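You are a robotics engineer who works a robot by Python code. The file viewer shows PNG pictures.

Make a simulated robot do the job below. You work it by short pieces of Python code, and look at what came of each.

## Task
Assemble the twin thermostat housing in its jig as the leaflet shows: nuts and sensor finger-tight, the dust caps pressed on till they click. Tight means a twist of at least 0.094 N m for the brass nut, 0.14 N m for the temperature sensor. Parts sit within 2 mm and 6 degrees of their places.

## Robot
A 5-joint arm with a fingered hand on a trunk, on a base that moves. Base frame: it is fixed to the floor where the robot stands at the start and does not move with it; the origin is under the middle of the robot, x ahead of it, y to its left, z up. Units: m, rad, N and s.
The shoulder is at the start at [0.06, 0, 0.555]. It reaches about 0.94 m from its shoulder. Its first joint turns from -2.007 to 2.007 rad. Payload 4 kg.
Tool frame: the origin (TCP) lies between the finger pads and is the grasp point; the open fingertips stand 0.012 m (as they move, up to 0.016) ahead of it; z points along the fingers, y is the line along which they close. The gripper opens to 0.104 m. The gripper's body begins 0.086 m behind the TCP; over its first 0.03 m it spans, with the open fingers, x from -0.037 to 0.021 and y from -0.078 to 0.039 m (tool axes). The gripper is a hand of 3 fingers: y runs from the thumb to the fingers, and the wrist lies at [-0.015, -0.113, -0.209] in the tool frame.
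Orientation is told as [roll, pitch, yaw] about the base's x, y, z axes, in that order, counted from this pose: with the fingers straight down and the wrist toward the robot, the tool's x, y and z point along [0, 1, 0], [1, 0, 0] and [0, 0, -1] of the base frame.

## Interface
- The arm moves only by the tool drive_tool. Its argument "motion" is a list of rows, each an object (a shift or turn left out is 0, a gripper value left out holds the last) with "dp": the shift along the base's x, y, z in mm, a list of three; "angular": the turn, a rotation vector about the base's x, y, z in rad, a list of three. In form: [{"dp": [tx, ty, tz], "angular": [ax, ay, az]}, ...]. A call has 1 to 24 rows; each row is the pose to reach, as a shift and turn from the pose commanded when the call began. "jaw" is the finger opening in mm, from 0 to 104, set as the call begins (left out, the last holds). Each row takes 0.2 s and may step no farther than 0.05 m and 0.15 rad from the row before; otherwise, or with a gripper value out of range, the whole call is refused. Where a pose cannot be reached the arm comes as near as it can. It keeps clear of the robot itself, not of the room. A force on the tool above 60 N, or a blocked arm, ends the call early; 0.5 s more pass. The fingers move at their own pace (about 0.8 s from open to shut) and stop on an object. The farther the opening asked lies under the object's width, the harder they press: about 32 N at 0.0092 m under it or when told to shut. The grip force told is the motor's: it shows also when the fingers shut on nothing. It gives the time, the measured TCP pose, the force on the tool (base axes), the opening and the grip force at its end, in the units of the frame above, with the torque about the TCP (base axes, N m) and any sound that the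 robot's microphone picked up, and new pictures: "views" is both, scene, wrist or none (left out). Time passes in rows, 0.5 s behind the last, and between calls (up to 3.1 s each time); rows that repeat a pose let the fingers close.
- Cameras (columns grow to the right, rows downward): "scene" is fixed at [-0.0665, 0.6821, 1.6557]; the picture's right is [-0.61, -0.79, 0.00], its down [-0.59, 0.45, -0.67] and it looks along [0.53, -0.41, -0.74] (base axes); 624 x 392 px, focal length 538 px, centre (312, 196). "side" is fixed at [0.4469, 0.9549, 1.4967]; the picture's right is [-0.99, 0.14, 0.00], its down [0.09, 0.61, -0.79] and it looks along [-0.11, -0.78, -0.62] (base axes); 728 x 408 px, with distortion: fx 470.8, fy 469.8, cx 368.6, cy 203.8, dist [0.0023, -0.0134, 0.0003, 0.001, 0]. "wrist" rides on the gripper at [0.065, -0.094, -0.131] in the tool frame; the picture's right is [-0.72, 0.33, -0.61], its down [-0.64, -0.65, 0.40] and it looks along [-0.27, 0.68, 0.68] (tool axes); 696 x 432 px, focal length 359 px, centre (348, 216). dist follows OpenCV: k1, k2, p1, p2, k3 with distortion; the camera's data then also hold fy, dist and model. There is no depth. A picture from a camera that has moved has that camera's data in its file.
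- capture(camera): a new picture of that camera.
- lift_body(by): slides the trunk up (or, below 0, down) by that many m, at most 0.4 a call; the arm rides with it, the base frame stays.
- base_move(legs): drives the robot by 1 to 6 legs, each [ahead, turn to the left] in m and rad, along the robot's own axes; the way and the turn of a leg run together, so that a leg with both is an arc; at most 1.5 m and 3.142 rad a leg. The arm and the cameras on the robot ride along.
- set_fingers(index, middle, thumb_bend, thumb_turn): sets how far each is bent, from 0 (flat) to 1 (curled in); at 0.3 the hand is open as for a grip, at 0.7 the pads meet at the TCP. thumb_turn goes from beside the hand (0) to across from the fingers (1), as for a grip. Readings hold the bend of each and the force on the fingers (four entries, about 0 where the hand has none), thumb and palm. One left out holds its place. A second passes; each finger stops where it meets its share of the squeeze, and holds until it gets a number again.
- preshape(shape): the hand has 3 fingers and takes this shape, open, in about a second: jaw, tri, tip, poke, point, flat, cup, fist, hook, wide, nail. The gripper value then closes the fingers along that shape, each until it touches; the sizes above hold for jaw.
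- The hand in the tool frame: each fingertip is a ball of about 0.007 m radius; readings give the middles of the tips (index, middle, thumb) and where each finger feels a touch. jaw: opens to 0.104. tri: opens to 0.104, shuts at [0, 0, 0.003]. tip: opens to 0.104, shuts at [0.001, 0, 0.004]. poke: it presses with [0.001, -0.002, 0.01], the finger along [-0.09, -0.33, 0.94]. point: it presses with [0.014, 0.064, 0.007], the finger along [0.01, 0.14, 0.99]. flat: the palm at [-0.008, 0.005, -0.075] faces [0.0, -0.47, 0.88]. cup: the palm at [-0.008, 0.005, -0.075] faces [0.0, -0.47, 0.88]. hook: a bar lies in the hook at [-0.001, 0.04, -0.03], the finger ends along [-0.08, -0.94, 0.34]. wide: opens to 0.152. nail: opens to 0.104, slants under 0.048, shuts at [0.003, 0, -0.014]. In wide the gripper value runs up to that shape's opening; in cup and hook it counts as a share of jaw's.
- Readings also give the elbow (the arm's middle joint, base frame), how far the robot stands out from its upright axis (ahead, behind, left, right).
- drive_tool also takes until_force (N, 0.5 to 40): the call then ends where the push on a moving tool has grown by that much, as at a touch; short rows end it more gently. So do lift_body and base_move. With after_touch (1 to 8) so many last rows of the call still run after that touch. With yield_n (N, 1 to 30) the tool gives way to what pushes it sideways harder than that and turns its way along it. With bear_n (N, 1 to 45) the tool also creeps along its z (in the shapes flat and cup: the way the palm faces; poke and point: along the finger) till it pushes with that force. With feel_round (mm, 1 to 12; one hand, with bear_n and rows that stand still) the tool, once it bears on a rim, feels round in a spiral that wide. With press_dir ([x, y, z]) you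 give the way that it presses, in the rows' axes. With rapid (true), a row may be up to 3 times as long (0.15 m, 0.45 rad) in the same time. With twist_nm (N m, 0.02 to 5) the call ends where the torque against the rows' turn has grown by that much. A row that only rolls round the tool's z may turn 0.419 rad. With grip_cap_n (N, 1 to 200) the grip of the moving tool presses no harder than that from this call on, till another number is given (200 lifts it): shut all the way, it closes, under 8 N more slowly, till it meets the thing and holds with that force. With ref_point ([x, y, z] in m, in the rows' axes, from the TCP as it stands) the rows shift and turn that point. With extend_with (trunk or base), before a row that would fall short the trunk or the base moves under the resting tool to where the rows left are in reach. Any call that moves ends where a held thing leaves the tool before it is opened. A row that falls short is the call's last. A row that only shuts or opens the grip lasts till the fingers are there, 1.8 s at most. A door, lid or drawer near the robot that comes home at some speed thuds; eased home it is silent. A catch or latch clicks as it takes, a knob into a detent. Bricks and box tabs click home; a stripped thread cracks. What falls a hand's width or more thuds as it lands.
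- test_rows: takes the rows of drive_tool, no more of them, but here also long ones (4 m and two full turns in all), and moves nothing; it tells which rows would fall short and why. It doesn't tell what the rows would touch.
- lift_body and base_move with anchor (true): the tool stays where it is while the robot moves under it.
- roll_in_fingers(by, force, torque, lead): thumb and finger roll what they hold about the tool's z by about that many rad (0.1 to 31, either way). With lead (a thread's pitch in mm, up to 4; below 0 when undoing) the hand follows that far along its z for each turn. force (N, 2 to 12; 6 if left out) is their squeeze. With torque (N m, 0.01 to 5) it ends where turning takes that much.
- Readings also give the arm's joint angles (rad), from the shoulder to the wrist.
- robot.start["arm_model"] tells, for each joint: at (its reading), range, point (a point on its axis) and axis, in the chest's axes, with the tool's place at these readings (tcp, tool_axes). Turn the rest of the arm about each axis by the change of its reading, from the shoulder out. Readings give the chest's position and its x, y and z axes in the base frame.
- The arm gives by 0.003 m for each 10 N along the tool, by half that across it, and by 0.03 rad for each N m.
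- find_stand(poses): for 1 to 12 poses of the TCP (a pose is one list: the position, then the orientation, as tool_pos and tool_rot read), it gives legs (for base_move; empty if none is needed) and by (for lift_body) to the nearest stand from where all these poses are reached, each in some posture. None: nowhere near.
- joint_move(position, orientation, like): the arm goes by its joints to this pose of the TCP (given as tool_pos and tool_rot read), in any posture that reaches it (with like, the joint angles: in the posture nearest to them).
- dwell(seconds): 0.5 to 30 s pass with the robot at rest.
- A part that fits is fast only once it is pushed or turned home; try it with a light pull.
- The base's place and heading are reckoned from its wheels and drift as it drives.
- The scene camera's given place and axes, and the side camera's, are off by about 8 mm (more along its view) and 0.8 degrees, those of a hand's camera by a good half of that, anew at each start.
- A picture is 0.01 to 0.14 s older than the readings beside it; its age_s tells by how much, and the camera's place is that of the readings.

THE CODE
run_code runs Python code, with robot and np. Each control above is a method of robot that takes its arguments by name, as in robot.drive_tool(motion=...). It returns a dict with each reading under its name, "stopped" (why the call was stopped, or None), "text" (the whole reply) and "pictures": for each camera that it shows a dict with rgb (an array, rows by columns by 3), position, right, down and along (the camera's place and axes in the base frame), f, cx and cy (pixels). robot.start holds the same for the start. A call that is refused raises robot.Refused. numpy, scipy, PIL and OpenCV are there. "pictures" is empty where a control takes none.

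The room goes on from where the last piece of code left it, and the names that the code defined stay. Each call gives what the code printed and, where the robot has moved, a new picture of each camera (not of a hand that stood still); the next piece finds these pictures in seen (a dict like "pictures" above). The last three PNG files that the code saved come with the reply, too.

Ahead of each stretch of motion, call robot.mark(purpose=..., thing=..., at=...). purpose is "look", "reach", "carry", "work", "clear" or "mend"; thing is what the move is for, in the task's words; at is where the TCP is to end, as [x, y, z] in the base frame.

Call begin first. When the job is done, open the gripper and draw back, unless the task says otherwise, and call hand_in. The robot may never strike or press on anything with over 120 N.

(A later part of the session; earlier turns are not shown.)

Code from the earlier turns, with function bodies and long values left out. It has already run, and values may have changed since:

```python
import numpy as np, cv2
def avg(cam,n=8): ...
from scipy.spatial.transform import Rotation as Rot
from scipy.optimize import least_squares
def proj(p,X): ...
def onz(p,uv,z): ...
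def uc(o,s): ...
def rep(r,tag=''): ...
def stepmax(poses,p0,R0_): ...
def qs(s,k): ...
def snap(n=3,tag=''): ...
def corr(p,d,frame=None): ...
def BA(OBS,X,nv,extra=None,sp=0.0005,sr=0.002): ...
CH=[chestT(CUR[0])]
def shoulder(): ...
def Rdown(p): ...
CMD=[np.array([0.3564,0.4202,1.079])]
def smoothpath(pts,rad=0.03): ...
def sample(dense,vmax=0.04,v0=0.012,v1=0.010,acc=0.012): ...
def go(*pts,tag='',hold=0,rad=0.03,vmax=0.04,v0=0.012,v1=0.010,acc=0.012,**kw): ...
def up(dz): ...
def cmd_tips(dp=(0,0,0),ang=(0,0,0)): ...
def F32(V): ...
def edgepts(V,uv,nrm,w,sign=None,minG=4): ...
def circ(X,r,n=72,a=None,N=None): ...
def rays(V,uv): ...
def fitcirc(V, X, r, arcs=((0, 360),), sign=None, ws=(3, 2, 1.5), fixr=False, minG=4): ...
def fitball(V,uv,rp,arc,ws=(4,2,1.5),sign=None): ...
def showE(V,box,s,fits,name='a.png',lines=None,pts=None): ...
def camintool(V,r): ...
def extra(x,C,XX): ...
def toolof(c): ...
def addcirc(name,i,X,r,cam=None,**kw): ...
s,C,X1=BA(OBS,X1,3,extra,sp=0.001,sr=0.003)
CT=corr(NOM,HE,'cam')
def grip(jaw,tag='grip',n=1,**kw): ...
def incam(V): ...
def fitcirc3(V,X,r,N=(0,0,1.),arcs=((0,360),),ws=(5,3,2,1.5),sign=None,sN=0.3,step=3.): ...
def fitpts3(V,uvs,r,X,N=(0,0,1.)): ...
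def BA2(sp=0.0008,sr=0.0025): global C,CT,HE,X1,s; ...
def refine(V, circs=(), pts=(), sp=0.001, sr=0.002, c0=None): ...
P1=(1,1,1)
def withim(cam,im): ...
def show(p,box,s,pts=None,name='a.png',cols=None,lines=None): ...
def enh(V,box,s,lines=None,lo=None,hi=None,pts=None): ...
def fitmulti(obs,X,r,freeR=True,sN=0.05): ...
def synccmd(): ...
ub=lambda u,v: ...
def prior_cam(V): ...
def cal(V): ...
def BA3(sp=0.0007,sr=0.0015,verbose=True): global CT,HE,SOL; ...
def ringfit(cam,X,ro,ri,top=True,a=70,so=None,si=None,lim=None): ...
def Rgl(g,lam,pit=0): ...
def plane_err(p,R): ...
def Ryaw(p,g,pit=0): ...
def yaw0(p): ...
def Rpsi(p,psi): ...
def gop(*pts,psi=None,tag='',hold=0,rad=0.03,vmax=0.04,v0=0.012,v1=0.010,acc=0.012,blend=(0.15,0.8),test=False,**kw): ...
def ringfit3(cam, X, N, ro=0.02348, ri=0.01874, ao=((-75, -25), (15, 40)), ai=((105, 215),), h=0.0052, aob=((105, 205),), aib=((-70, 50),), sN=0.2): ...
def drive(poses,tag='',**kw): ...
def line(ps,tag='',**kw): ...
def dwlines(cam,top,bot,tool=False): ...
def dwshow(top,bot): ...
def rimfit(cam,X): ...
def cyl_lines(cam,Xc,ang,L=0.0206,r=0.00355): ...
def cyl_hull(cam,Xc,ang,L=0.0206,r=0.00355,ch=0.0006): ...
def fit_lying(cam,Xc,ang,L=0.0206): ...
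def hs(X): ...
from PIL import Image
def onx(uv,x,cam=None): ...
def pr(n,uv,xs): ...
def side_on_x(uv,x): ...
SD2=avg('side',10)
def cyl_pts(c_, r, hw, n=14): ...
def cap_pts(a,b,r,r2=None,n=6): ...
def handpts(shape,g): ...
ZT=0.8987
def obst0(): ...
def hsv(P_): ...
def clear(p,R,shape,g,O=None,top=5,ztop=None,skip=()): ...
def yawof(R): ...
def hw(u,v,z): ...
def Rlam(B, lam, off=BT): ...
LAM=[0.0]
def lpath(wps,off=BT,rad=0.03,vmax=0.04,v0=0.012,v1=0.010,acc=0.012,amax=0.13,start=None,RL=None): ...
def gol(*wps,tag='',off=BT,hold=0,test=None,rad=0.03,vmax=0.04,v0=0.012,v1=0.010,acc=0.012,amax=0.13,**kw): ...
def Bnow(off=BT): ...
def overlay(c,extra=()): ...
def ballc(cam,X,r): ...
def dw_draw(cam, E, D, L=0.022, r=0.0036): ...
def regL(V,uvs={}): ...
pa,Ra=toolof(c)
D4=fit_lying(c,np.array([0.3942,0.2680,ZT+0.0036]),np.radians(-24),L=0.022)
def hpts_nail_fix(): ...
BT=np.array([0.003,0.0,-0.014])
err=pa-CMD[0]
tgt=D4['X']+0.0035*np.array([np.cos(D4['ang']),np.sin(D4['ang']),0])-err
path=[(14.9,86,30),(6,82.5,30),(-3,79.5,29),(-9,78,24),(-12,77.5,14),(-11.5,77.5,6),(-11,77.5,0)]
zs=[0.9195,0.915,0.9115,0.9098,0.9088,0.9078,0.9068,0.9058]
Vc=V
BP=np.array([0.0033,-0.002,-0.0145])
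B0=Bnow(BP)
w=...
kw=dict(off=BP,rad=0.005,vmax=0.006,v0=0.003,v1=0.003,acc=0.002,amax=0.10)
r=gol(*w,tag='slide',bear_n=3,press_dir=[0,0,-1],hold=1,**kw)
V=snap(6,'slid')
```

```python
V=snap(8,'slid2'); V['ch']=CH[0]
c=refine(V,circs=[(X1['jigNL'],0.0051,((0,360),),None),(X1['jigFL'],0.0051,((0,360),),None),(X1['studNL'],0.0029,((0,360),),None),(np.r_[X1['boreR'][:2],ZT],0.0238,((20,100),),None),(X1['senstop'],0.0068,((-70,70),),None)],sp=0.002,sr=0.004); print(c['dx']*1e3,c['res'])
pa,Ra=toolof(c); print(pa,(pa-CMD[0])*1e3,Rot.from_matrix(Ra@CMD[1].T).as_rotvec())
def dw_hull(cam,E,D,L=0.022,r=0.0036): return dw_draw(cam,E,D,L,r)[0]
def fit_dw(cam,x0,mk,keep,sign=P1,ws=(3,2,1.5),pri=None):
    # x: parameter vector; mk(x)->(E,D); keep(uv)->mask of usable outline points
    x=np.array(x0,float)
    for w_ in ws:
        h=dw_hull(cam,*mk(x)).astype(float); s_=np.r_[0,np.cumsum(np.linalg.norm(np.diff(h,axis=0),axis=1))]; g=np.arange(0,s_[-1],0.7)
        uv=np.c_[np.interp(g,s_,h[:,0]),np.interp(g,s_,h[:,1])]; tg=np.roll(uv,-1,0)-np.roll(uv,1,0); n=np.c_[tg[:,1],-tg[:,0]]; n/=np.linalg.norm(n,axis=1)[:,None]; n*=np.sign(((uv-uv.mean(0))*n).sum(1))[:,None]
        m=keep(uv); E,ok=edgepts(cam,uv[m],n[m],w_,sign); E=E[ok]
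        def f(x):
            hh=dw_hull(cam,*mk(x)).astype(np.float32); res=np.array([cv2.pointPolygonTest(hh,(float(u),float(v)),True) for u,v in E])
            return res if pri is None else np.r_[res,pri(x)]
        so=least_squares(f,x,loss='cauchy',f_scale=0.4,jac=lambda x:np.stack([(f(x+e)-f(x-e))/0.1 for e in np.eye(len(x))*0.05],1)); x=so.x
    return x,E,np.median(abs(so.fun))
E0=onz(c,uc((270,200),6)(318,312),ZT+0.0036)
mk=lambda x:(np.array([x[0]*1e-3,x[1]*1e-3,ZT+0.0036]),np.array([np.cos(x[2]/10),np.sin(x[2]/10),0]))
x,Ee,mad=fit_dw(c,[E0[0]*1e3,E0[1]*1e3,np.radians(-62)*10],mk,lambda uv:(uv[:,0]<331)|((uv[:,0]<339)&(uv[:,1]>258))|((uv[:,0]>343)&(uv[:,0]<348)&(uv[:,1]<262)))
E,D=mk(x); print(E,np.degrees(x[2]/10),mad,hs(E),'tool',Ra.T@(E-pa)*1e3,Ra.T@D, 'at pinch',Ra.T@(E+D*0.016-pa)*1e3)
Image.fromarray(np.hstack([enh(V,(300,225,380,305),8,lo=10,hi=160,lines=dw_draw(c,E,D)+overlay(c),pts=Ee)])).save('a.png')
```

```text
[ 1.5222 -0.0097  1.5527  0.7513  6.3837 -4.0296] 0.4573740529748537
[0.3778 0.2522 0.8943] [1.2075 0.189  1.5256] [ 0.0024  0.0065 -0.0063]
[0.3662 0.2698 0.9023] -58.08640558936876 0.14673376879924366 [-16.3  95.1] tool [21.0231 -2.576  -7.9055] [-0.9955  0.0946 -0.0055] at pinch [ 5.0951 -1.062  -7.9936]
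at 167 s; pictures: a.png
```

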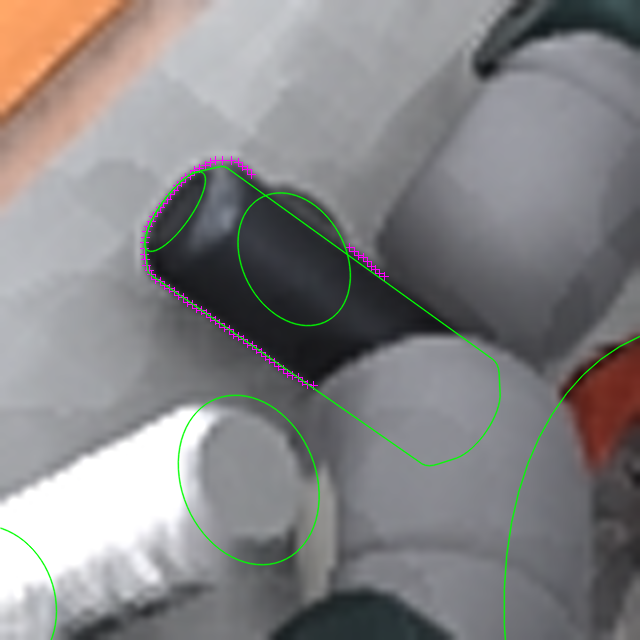

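```python
r=grip(0,n=3,grip_cap_n=5.5,bear_n=4,press_dir=[0,0,-1])
Va=snap(3,'firm'); Va['ch']=CH[0]
B0=Bnow(BP)
r=drive([Rlam(B0+[0,0,dz],0.0,BP) for dz in (0.003,0.006)],'test lift'); print(r['fingertips'],r['finger forces'])
Vb=snap(3,'lift6'); Vb['ch']=CH[0]
r=rep(robot.dwell(seconds=1.0),'dwell'); print(r['fingertips'],r['finger forces'])
Vc=snap(3,'lift6b'); Vc['ch']=CH[0]
Et,Dt=Ra.T@(E-pa),Ra.T@D
Image.fromarray(np.hstack([enh(v,(305,225,385,305),6,lo=10,hi=160,lines=dw_draw(CT,Et,Dt)) for v in (Va,Vb,Vc)])).save('a.png')
```

```text
grip | clock=167.3 pos=[0.3764, 0.2524, 0.8925] rot=[0.003, -0.001, 0.465] force=[0.2, 0.0, 2.3] torque=[0.0, 0.01, -0.03] gap=0.0033 grip=5.6  
    mean force: [0.38, 0.03, 3.28]
    touch: [[0.0033, 0.0023, -0.0104], -, [0.0041, -0.0052, -0.0118]]
    joints allow a turn about the tool's z of: [0.0, 0.0]
   tips [[0.0033, 0.0071, -0.0139], [-0.0096, -0.0024, -0.0578], [0.0031, -0.0112, -0.0162]] ff [5.5, 0.0, 0.1, 0.1, 4.7, 0.1]
test lift | clock=168.2 pos=[0.3759, 0.2526, 0.899] rot=[0.0, -0.001, 0.468] force=[0.4, 0.6, -0.3] torque=[-0.05, 0.02, 0.01] gap=0.003 grip=2.9  
    touch: [[0.0029, 0.0012, -0.0097], -, [0.0033, -0.0046, -0.0114]]
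    joints allow a turn about the tool's z of: [0.0, 0.0]
[[0.0033, 0.0071, -0.0139], [-0.0088, -0.0031, -0.0552], [0.0026, -0.0117, -0.0145]] [2.8, 0.0, 0.0, 0.1, 2.7, 0.0]
dwell | clock=169.2 pos=[0.376, 0.2526, 0.8991] rot=[0.0, -0.002, 0.468] force=[0.2, -1.5, -0.5] torque=[-0.01, -0.02, 0.0] gap=0.003 grip=2.8  
    mean force: [0.02, 0.02, -0.21]
    touch: [[0.0034, 0.0018, -0.0105], -, [0.0031, -0.0046, -0.0115]]
[[0.0033, 0.0071, -0.0139], [-0.0085, -0.0042, -0.0538], [0.0026, -0.0117, -0.0145]] [2.8, 0.0, 0.1, 0.0, 2.6, 0.0]
at 169 s; pictures: scene, wrist, side, a.png
```

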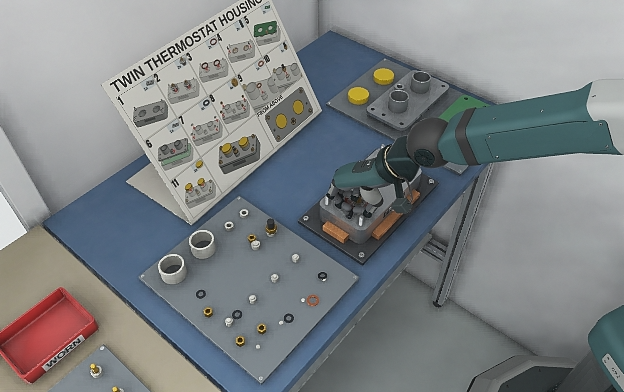

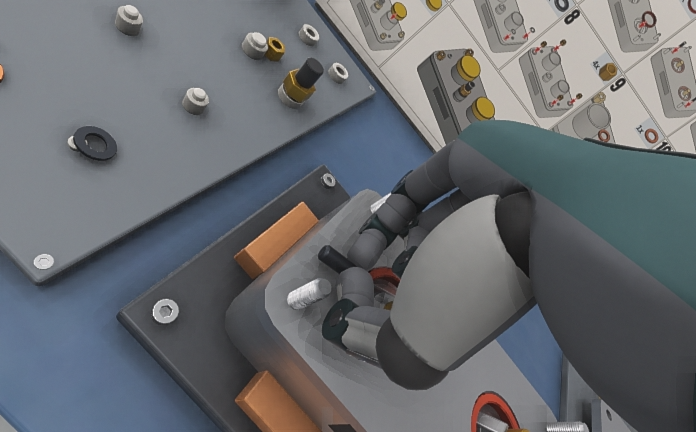

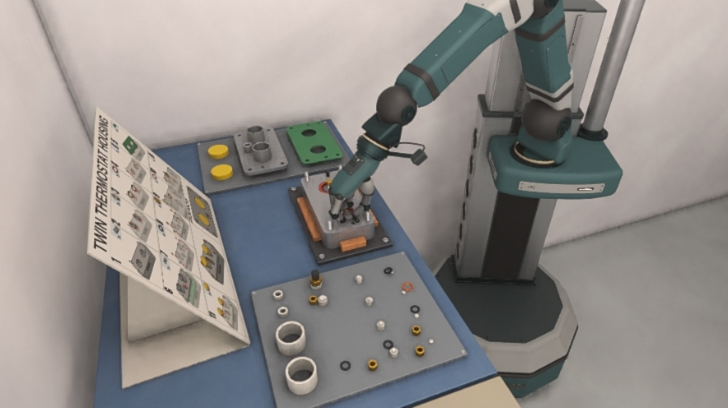

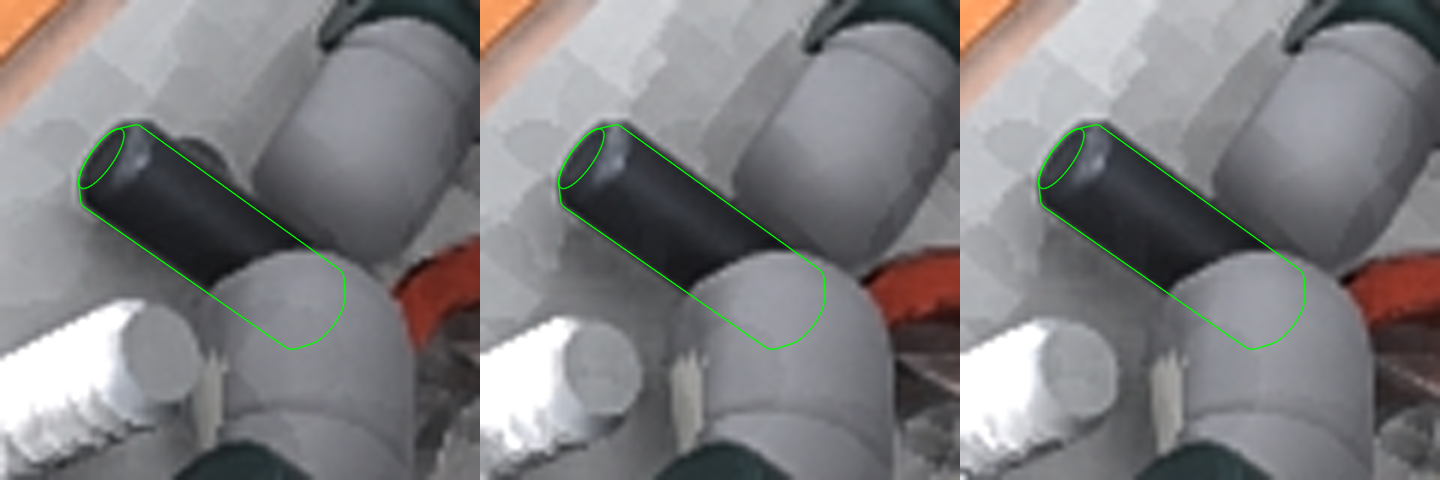

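```python
x,Ee,mad=fit_dw(incam(Vc),[Et[1]*1e3,Dt[1]*10,Et[0]*1e3],lambda x:(np.array([x[2]*1e-3,x[0]*1e-3,-0.0084]),np.array([-np.cos(x[1]/10),np.sin(x[1]/10),0])),lambda uv:(uv[:,0]<331)|((uv[:,0]<339)&(uv[:,1]>258))|((uv[:,0]<348)&(uv[:,1]<262)))
print(x,mad); Et=np.array([x[2]*1e-3,x[0]*1e-3,-0.0084]); Dt=np.array([-np.cos(x[1]/10),np.sin(x[1]/10),0])
_hp=handpts
def handpts(shape,g):
    H=_hp(shape,g)
    if shape=='nail' and g<25:
        for k in ('itip','iDIP','imid','ttip','tIP','tprox'): H[k]=H[k]+np.array([0.002,-0.002 if g<6 else 0,0])
    return H
Hl=np.r_[X1['dhL'][:2],ZT]
for lam in (72,76,80,85):
    for h in (0.012,0.0,-0.004):
        p,R=Rlam(Hl+[0,0,h],np.radians(lam),Et); print(lam,h,round(yawof(R),1),clear(p,R,'nail',4,top=3),'cam z',round((p+R@CT['position'])[2]-ZT,4), np.round(R@Dt,2))
En=Bnow(Et); print(En,hs(En))
w=[(En+[0,0,0.022],0),(hw(-8,88,ZT+0.030),35),(hw(-8.7,87.2,ZT+0.022),65),(Hl+[0,0,0.016],80)]
kw=dict(off=Et,rad=0.012,vmax=0.02,v0=0.005,v1=0.005,acc=0.005,amax=0.135)
gol(*w,test=('nail',4),**kw)
poses,L=lpath(w,**kw); print([(round(np.degrees(l)),)+clear(p,R,'nail',4,top=1)[0] for (p,R),l in zip(poses,L)])
p,R=poses[-1]; print([q for q in clear(p,R,'nail',4,top=400) if q[1] in('cam','palm')][:4])
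```

```text
[-2.382   0.3999 21.2634] 0.372694943264699
72 0.012 83.5 [(12.7, 'tIP', 'studNL'), (12.9, 'tprox', 'studNL'), (15.3, 'thenar', 'studNL')] cam z 0.0069 [0.31 0.   0.95]
72 0.0 83.5 [(5.1, 'tprox', 'studNL'), (6.2, 'thenar', 'studNL'), (9.9, 'iDIP', 'top')] cam z -0.0051 [0.31 0.   0.95]
72 -0.004 83.5 [(2.9, 'thenar', 'studNL'), (3.6, 'tprox', 'studNL'), (6.1, 'iDIP', 'top')] cam z -0.0091 [0.31 0.   0.95]
76 0.012 84.2 [(11.3, 'tprox', 'studNL'), (11.9, 'tIP', 'studNL'), (13.6, 'thenar', 'studNL')] cam z -0.002 [0.24 0.02 0.97]
76 0.0 84.2 [(4.4, 'tprox', 'studNL'), (5.2, 'thenar', 'studNL'), (9.7, 'iDIP', 'top')] cam z -0.014 [0.24 0.02 0.97]
76 -0.004 84.2 [(3.6, 'thenar', 'studNL'), (3.6, 'tprox', 'studNL'), (5.9, 'iDIP', 'top')] cam z -0.018 [0.24 0.02 0.97]
80 0.012 84.8 [(9.9, 'tprox', 'studNL'), (11.2, 'tIP', 'studNL'), (12.2, 'thenar', 'studNL')] cam z -0.0107 [0.18 0.02 0.98]
80 0.0 84.8 [(4.0, 'tprox', 'studNL'), (5.3, 'thenar', 'studNL'), (8.7, 'mDIP', 'studNL')] cam z -0.0227 [0.18 0.02 0.98]
80 -0.004 84.8 [(3.9, 'tprox', 'studNL'), (4.3, 'thenar', 'studNL'), (5.2, 'mtip', 'studNL')] cam z -0.0267 [0.18 0.02 0.98]
85 0.012 85.3 [(8.5, 'tprox', 'studNL'), (10.4, 'tIP', 'studNL'), (10.8, 'thenar', 'studNL')] cam z -0.0216 [0.09 0.03 1.  ]
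85 0.0 85.3 [(4.6, 'tprox', 'studNL'), (5.8, 'thenar', 'studNL'), (6.3, 'mDIP', 'studNL')] cam z -0.0336 [0.09 0.03 1.  ]
85 -0.004 85.3 [(3.7, 'mtip', 'studNL'), (4.6, 'tprox', 'studNL'), (5.0, 'iDIP', 'top')] cam z -0.0376 [0.09 0.03 1.  ]
[0.3651 0.2701 0.9066] [-17.3  95.6]
17 [0.01 0.13] every row is in reach
  min clear [(3.0, 'tIP', 'studNL', 0), (9.2, 'tIP', 'studNL', 1), (12.7, 'tIP', 'studNL', 16)]
[(0, 3.0, 'tIP', 'studNL'), (1, 9.2, 'tIP', 'studNL'), (5, 14.0, 'tIP', 'studNL'), (9, 17.4, 'tIP', 'studNL'), (14, 20.2, 'tIP', 'studNL'), (18, 22.9, 'tIP', 'studNL'), (23, 25.6, 'tIP', 'studNL'), (28, 26.7, 'ttip', 'knobL'), (34, 27.4, 'ttip', 'knobL'), (40, 28.1, 'ttip', 'knobL'), (46, 28.5, 'ttip', 'knobL'), (53, 26.4, 'tIP', 'studNL'), (60, 23.4, 'tIP', 'studNL'), (67, 19.7, 'tIP', 'studNL'), (73, 16.3, 'tIP', 'studNL'), (77, 13.9, 'tIP', 'studNL'), (80, 12.7, 'tIP', 'studNL')]
[(31.3, 'cam', 'bench'), (38.1, 'palm', 'top'), (45.8, 'palm', 'studNL'), (64.4, 'palm', 'bench')]
at 169 s; pictures: scene, wrist, side
```

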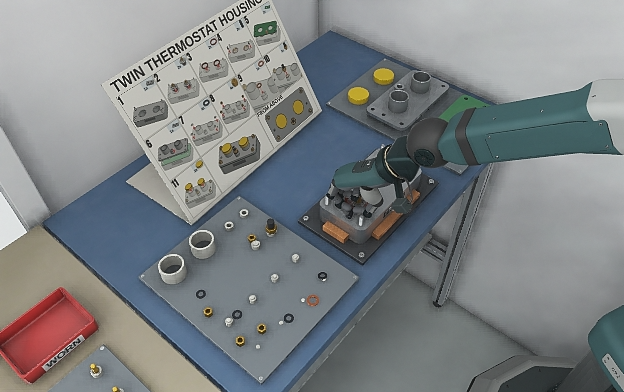

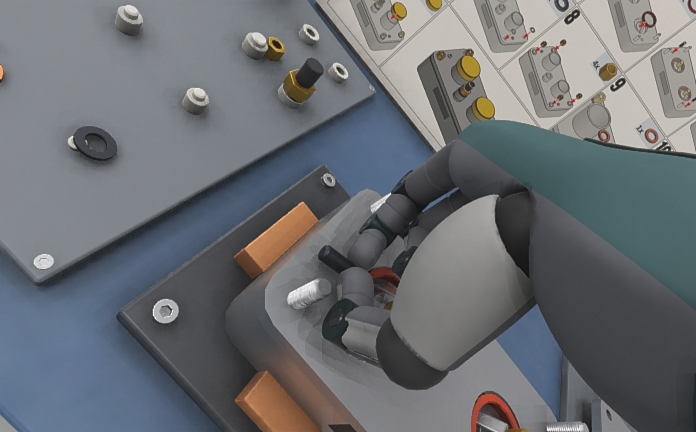

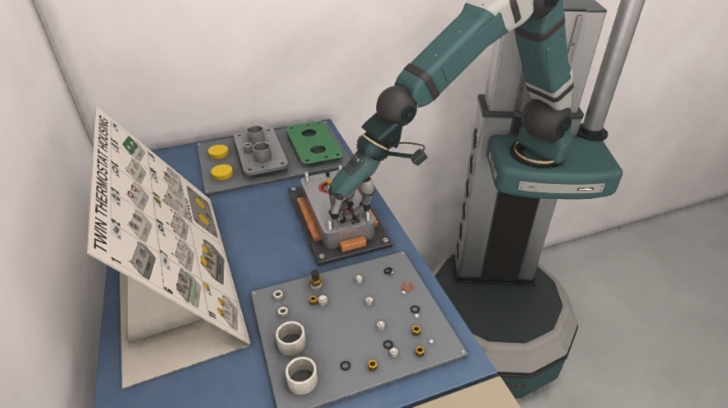

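```python
e2=np.array([0.0012,0.0002,0])
w=[(En+[0,0,0.014],0),(hw(-8,88,ZT+0.021)-e2,35),(hw(-8.7,87.2,ZT+0.016)-e2,66),(Hl+[0,0,0.011]-e2,82)]
gol(*w,test=('nail',4),**kw)
robot.mark(purpose='mend',thing='dowel pin',at=[float(x) for x in Rlam(Hl-[0,0,0.004],np.radians(82),Et)[0]])
r=gol(*w,tag='stand dowel',**kw); print(r['fingertips'],r['finger forces'])
V=snap(6,'dowel upright'); V['ch']=CH[0]; sd=avg('side',6); sc=avg('scene',6)
c=cal(V)
Image.fromarray(show(V,(100,100,460,400),4,name=None,lines=overlay(c,dw_draw(CT,Et,Dt)))).save('a.png')
```

```text
17 [0.007 0.129] every row is in reach
  min clear [(3.0, 'tIP', 'studNL', 0), (6.0, 'tIP', 'studNL', 1), (9.0, 'tprox', 'studNL', 16)]
stand dowel | clock=173.0 pos=[0.385, 0.2654, 0.93] rot=[-1.43, -0.003, 1.485] force=[0.6, 0.2, 0.2] torque=[0.02, -0.01, -0.03] gap=0.0029 grip=2.8  
    touch: [[0.0029, 0.0005, -0.0109], -, [0.0029, -0.0044, -0.0099]]
    joints allow a turn about the tool's z of: [0.175, -0.175]
[[0.0033, 0.0071, -0.0139], [-0.0085, -0.0042, -0.0538], [0.0032, -0.0108, -0.0153]] [1.9, 0.1, 0.1, 0.1, 2.1, 0.0]
at 173 s; pictures: scene, wrist, side, a.png
```

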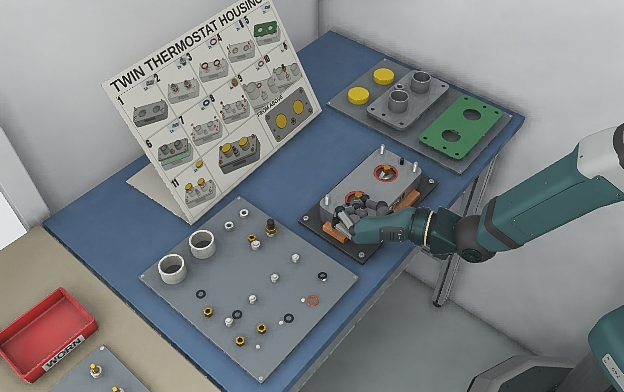

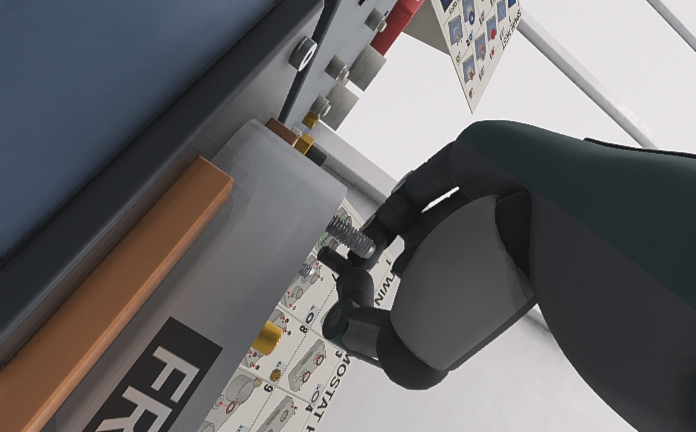

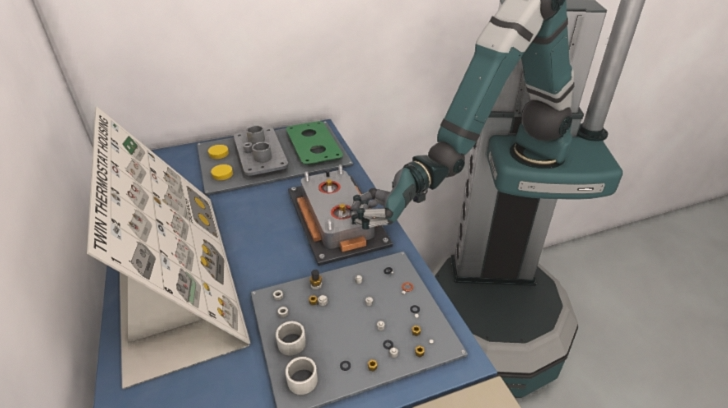

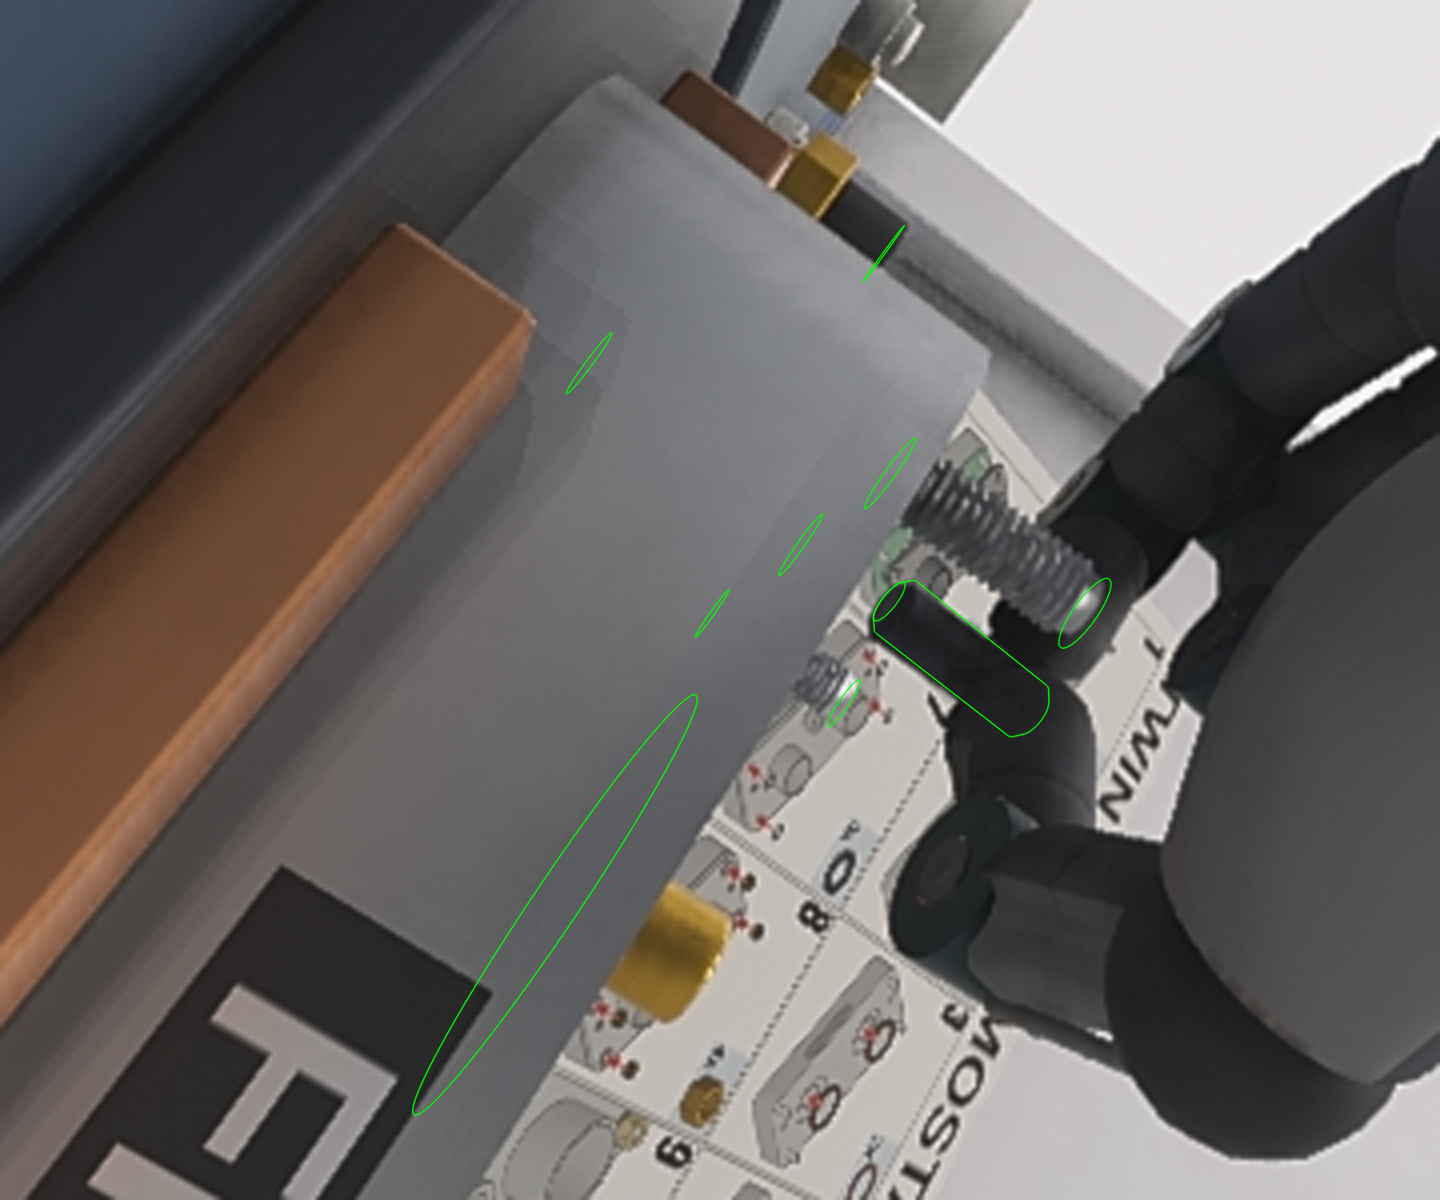

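```python
a=enh(V,(290,205,390,295),9,lo=10,hi=200,lines=overlay(c,dw_draw(CT,Et,Dt)))
b=enh(V,(280,25,335,80),9,lo=10,hi=220,lines=overlay(c)); b=np.vstack([b,enh(V,(245,320,300,355),9,lo=10,hi=220,pts=proj(c,np.array([np.r_[X1['boreL'][:2],0.9155]])))])
Image.fromarray(np.hstack([a,b])).save('a.png')
pa,Ra=toolof(c); sdc=withim('side',sd); scc_=withim('scene',sc)
a=enh(sdc,(325,195,385,245),12,lo=20,hi=220,lines=overlay(sdc,dw_draw(sdc,pa+Ra@Et,Ra@Dt)))
b=enh(sdc,(325,195,385,245),12,lo=20,hi=220)
a2=enh(scc_,(315,185,375,235),12,lo=20,hi=220,lines=overlay(scc_,dw_draw(scc_,pa+Ra@Et,Ra@Dt))); b2=enh(scc_,(315,185,375,235),12,lo=20,hi=220)
Image.fromarray(np.vstack([np.hstack([a,b]),np.hstack([a2,b2])])).save('b.png')
print(pa+Ra@Et-Hl, (pa-CMD[0])*1e3)
```

```text
[-0.0012 -0.0003  0.0114] [-0.0156 -0.1149  0.4388]
at 173 s; pictures: a.png, b.png
```

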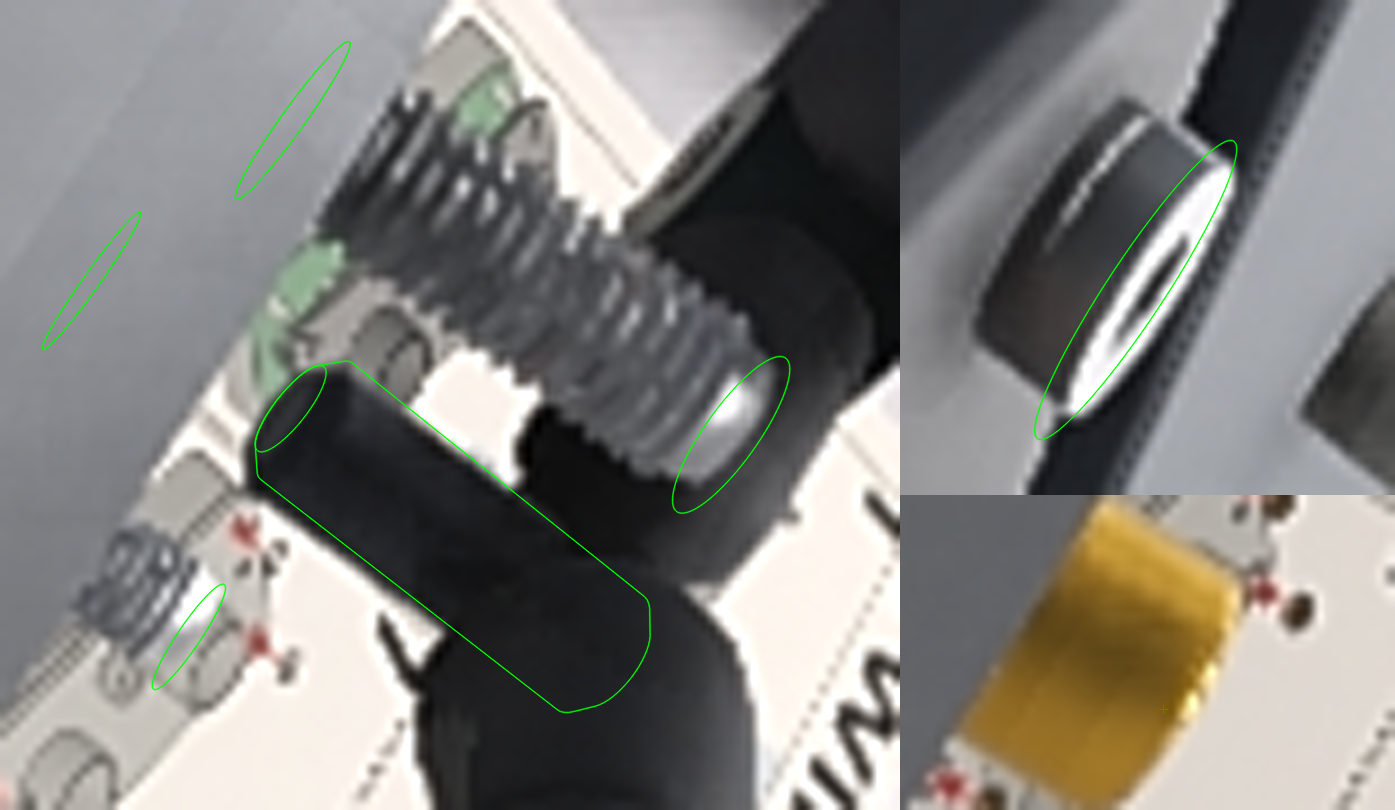

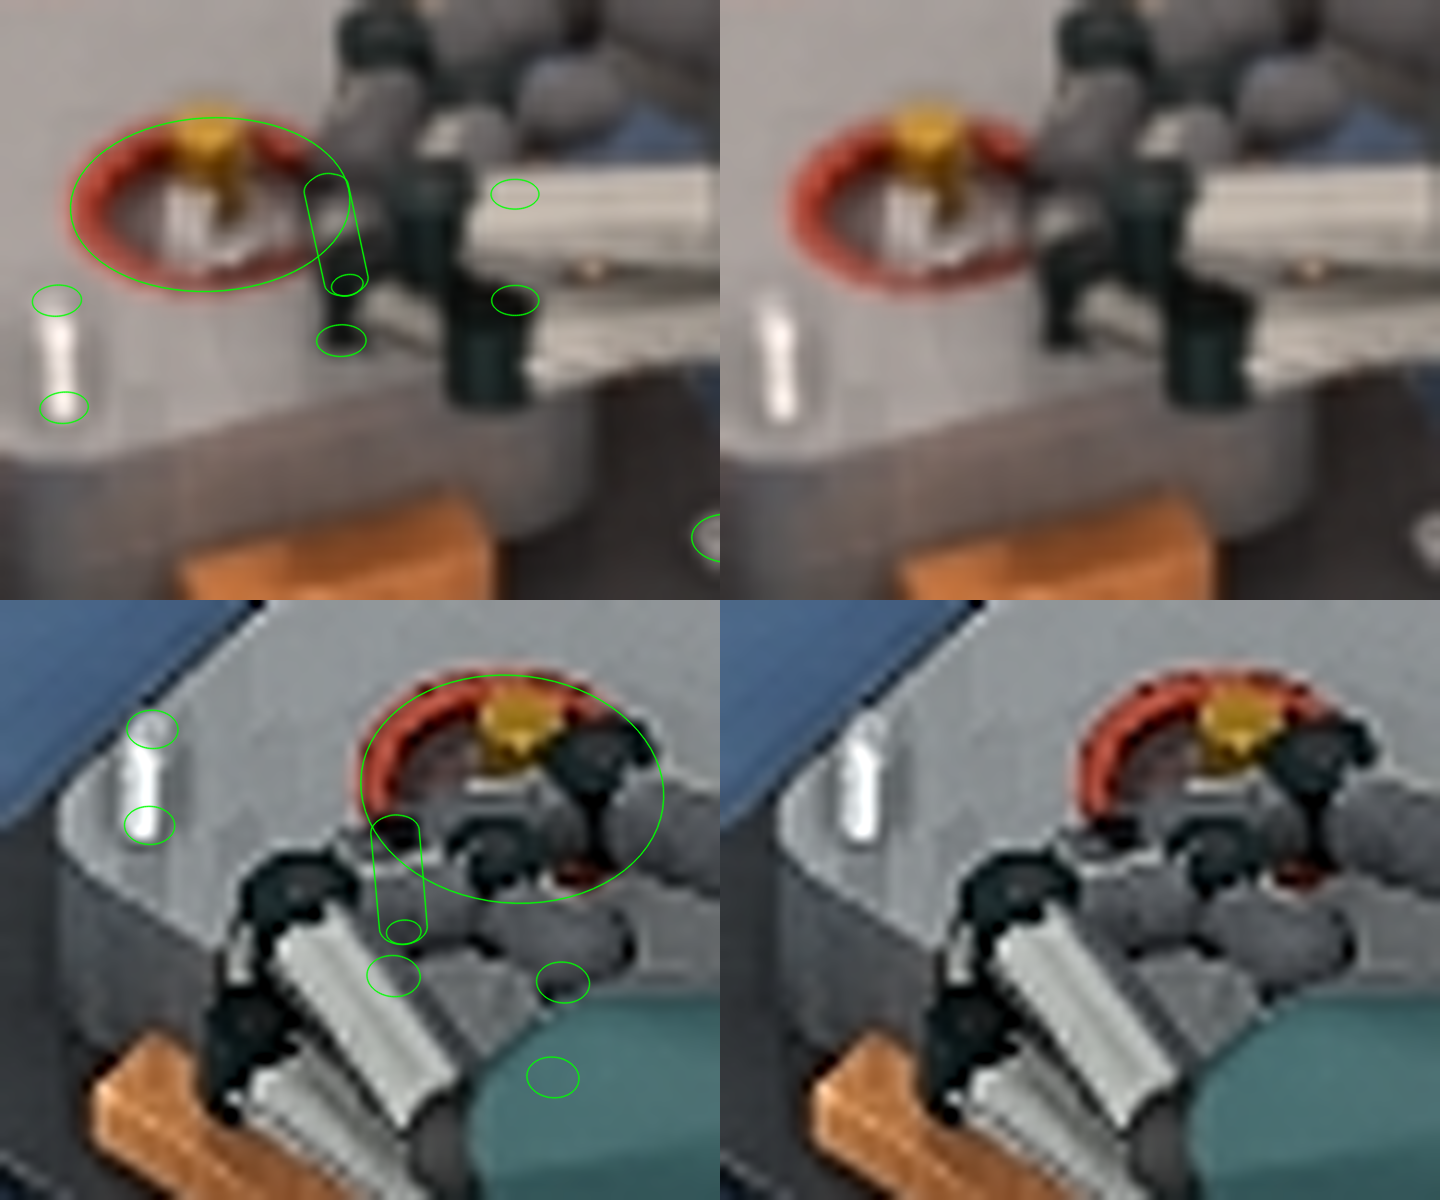

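```python
U=uc((290,205),9); U2=lambda u,v:uc((280,25),9)(u-900,v)
pts=[(X1['studNL'],np.array(U(724,426))),(X1['studFL'],np.array(U(187,620))),(X1['jigNL'],np.array(U2(1152,290))),(np.r_[X1['studNL'][:2],0.9045],None)]
c1=refine(V,pts=pts[:3],sp=0.0015,sr=0.005); print(c1['dx']*1e3,c1['res'])
pa,Ra=toolof(c1)
ct=incam(V)
x,Ee,mad=fit_dw(ct,[Et[1]*1e3,Dt[1]*10,Et[0]*1e3],lambda x:(np.array([x[2]*1e-3,x[0]*1e-3,-0.0084]),np.array([-np.cos(x[1]/10),np.sin(x[1]/10),0])),lambda uv:((uv[:,0]<338)&(uv[:,1]>250)&(uv[:,0]<325+ (uv[:,1]>257)*13))|((uv[:,0]>333)&(uv[:,0]<346)&(uv[:,1]<260)),ws=(2,1.5))
print(x,mad,Et)
for z in (-0.0094,-0.0084,-0.0074):
    e=np.array([x[2]*1e-3,x[0]*1e-3,-0.0084]); e=CT['position']+(e-CT['position'])*(z-CT['position'][2])/(e[2]-CT['position'][2]); print(z,e*1e3,(pa+Ra@e-Hl)*1e3, proj(sdc,pa+Ra@e))
print('hole px',proj(sdc,Hl))
g=F32(sdc).mean(2)
np.set_printoptions(linewidth=200)
print(np.arange(347,360)); 
for y in range(213,227): print(y,g[y,347:360].round().astype(int))
g0=F32(SD2).mean(2)
for y in range(220,227): print('old',y,g0[y,347:360].round().astype(int))
Image.fromarray(enh(V,(290,205,390,295),10,lo=10,hi=200,lines=overlay(c1,dw_draw(CT,np.array([x[2]*1e-3,x[0]*1e-3,-0.0084]),np.array([-np.cos(x[1]/10),np.sin(x[1]/10),0]))),pts=Ee)).save('a.png')
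```

```text
[-0.7071 -0.5062 -0.2473 -4.8344 -6.5662 -4.1396] 0.35807022233790065
[-3.4801  0.9294 21.5566] 0.16185670724667722 [ 0.0213 -0.0024 -0.0084]
-0.0094 [21.9239 -4.2674 -9.4   ] [-3.0192 -2.9675 11.1448] [[354.7258 217.9468]]
-0.0084 [21.5566 -3.4801 -8.4   ] [-1.9121 -2.2772 11.3738] [[354.1926 218.1199]]
-0.0074 [21.1894 -2.6928 -7.4   ] [-0.8049 -1.5868 11.6028] [[353.6585 218.2932]]
hole px [[353.4461 223.3814]]
[347 348 349 350 351 352 353 354 355 356 357 358 359]
213 [112 120  99  79  99 126 124 103  84  73  57  42  43]
214 [115 119 101  84  96 108  91  74  60  56  55  40  40]
215 [ 99 102  88  73  78  68  50  49  49  51  50  39  39]
216 [76 78 69 66 61 47 43 49 53 49 44 39 39]
217 [74 76 81 89 67 44 43 45 43 41 44 40 36]
218 [103 111 121 115  79  44  36  41  51  66  76  58  39]
219 [129 126 126 118  91  49  34  47  85 117 116  95  70]
220 [133 129 125 116 101  55  35  57 100 128 127 118 107]
221 [134 132 127 116 102  55  41  70  97 113 120 122 122]
222 [135 132 127 116  96  51  34  50  72  83  88 104 113]
223 [137 134 128 115  93  56  42  50  65  88  86  81  85]
224 [138 136 131 119 108  87  82  89  84  94 104 104  93]
225 [138 135 131 122 118 114 112 115 111 109 111 112 109]
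226 [137 134 131 122 117 114 114 116 112 109 109 109 105]
old 220 [141 141 141 145 146 147 150 151 150 150 149 143 142]
old 221 [140 140 141 146 145 145 147 147 150 152 151 144 143]
old 222 [130 129 137 144 116  84  78  88 132 151 151 145 143]
old 223 [ 84  80 107 136 101  68  64  75 125 149 149 145 143]
old 224 [ 77  74  92 140 126 110 110 119 142 151 149 146 145]
old 225 [ 65  62  83 137 136 140 147 150 151 151 151 149 149]
old 226 [ 53  58  91 131 134 143 150 152 151 150 149 146 139]
at 173 s; pictures: a.png
```

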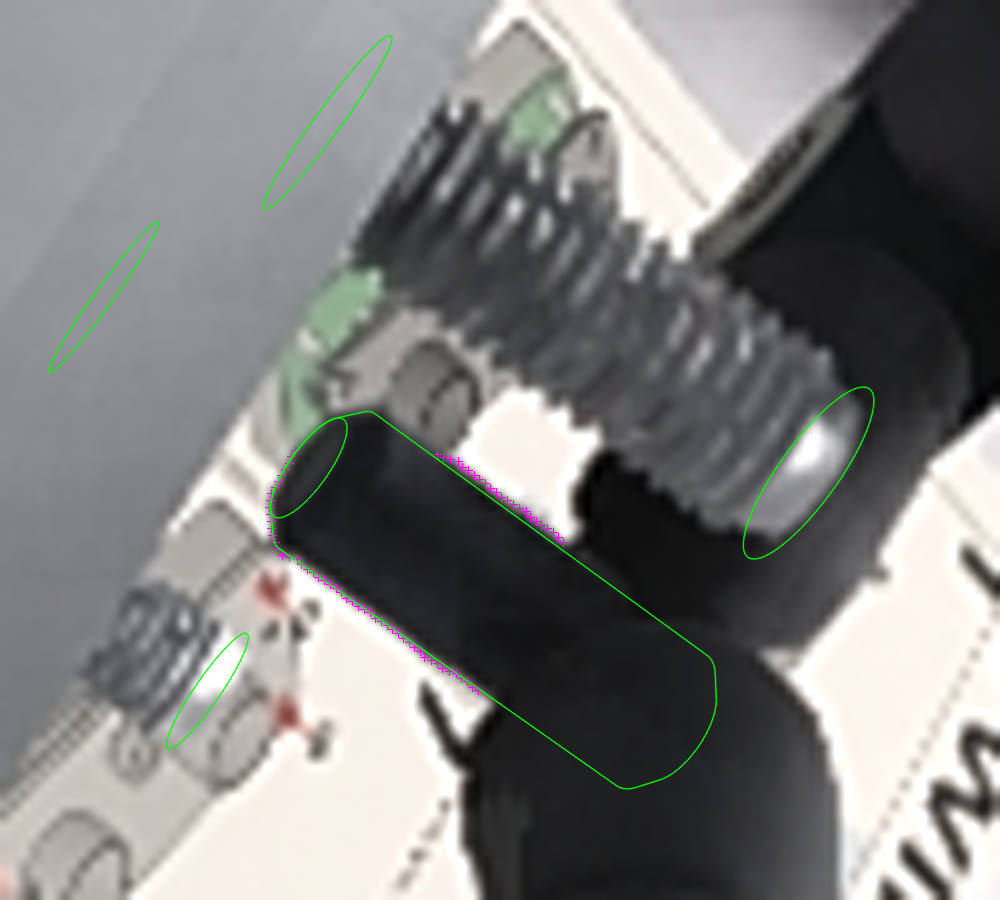

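```python
Et=np.array([0.0212,-0.0027,-0.0074])
E0=Bnow(Et); Eh=E0+np.array([0.00085,0.0016,-0.0116])   # commanded place of the end when it is centred in the mouth
hs_=[(0.009,0.5),(0.006,1),(0.0035,1),(0.0018,1),(0.0006,1),(-0.0006,1),(-0.0018,1),(-0.0025,1)]
poses=[Rlam(np.r_[(E0+(Eh-E0)*k)[:2]+np.array([0.09,0.05])*min(h,0),Eh[2]+h],LAM[0],Et) for h,k in hs_]
r=drive(poses+[poses[-1]]*2,'enter',until_force=1.5); print(r['fingertips'],r['finger forces'],(Bnow(Et)-Eh)*1e3)
V=snap(3,'dowel entering'); V['ch']=CH[0]; sd=avg('side',6); sc=avg('scene',6)
sdc=withim('side',sd); scc_=withim('scene',sc); Ew=Hl+(Bnow(Et)-Eh); Dw=CMD[1]@np.array([-0.996,0.093,0])
def both(Ew,Dw):
    a=enh(sdc,(335,200,375,240),12,lo=20,hi=220,lines=overlay(sdc,dw_draw(sdc,Ew,Dw))); b=enh(sdc,(335,200,375,240),12,lo=20,hi=220)
    a2=enh(scc_,(328,192,368,232),12,lo=20,hi=220,lines=overlay(scc_,dw_draw(scc_,Ew,Dw))); b2=enh(scc_,(328,192,368,232),12,lo=20,hi=220)
    w_=enh(V,(300,210,396,306),10,lo=5,hi=150,lines=dw_draw(CT,Et,np.array([-0.996,0.093,0])))
    Image.fromarray(np.hstack([np.vstack([np.hstack([a,b]),np.hstack([a2,b2])]),w_])).save('b.png')
both(Ew,Dw)
```

```text
enter | clock=175.1 pos=[0.3865, 0.267, 0.916] rot=[-1.43, -0.003, 1.485] force=[-0.1, 0.3, 1.4] torque=[0.01, 0.01, -0.01] gap=0.0029 grip=3.2  
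    mean force: [0.24, -0.24, 1.1]
    touch: [[0.0027, 0.0023, -0.0097], -, [0.0048, -0.005, -0.0091]]
    joints allow a turn about the tool's z of: [0.175, -0.175]
[[0.0033, 0.0071, -0.0139], [-0.0085, -0.0042, -0.0538], [0.0021, -0.0109, -0.0162]] [1.9, 0.1, 0.0, 0.1, 1.9, 0.0] [-0.225 -0.125 -2.5  ]
at 175 s; pictures: scene, wrist, side, b.png
```

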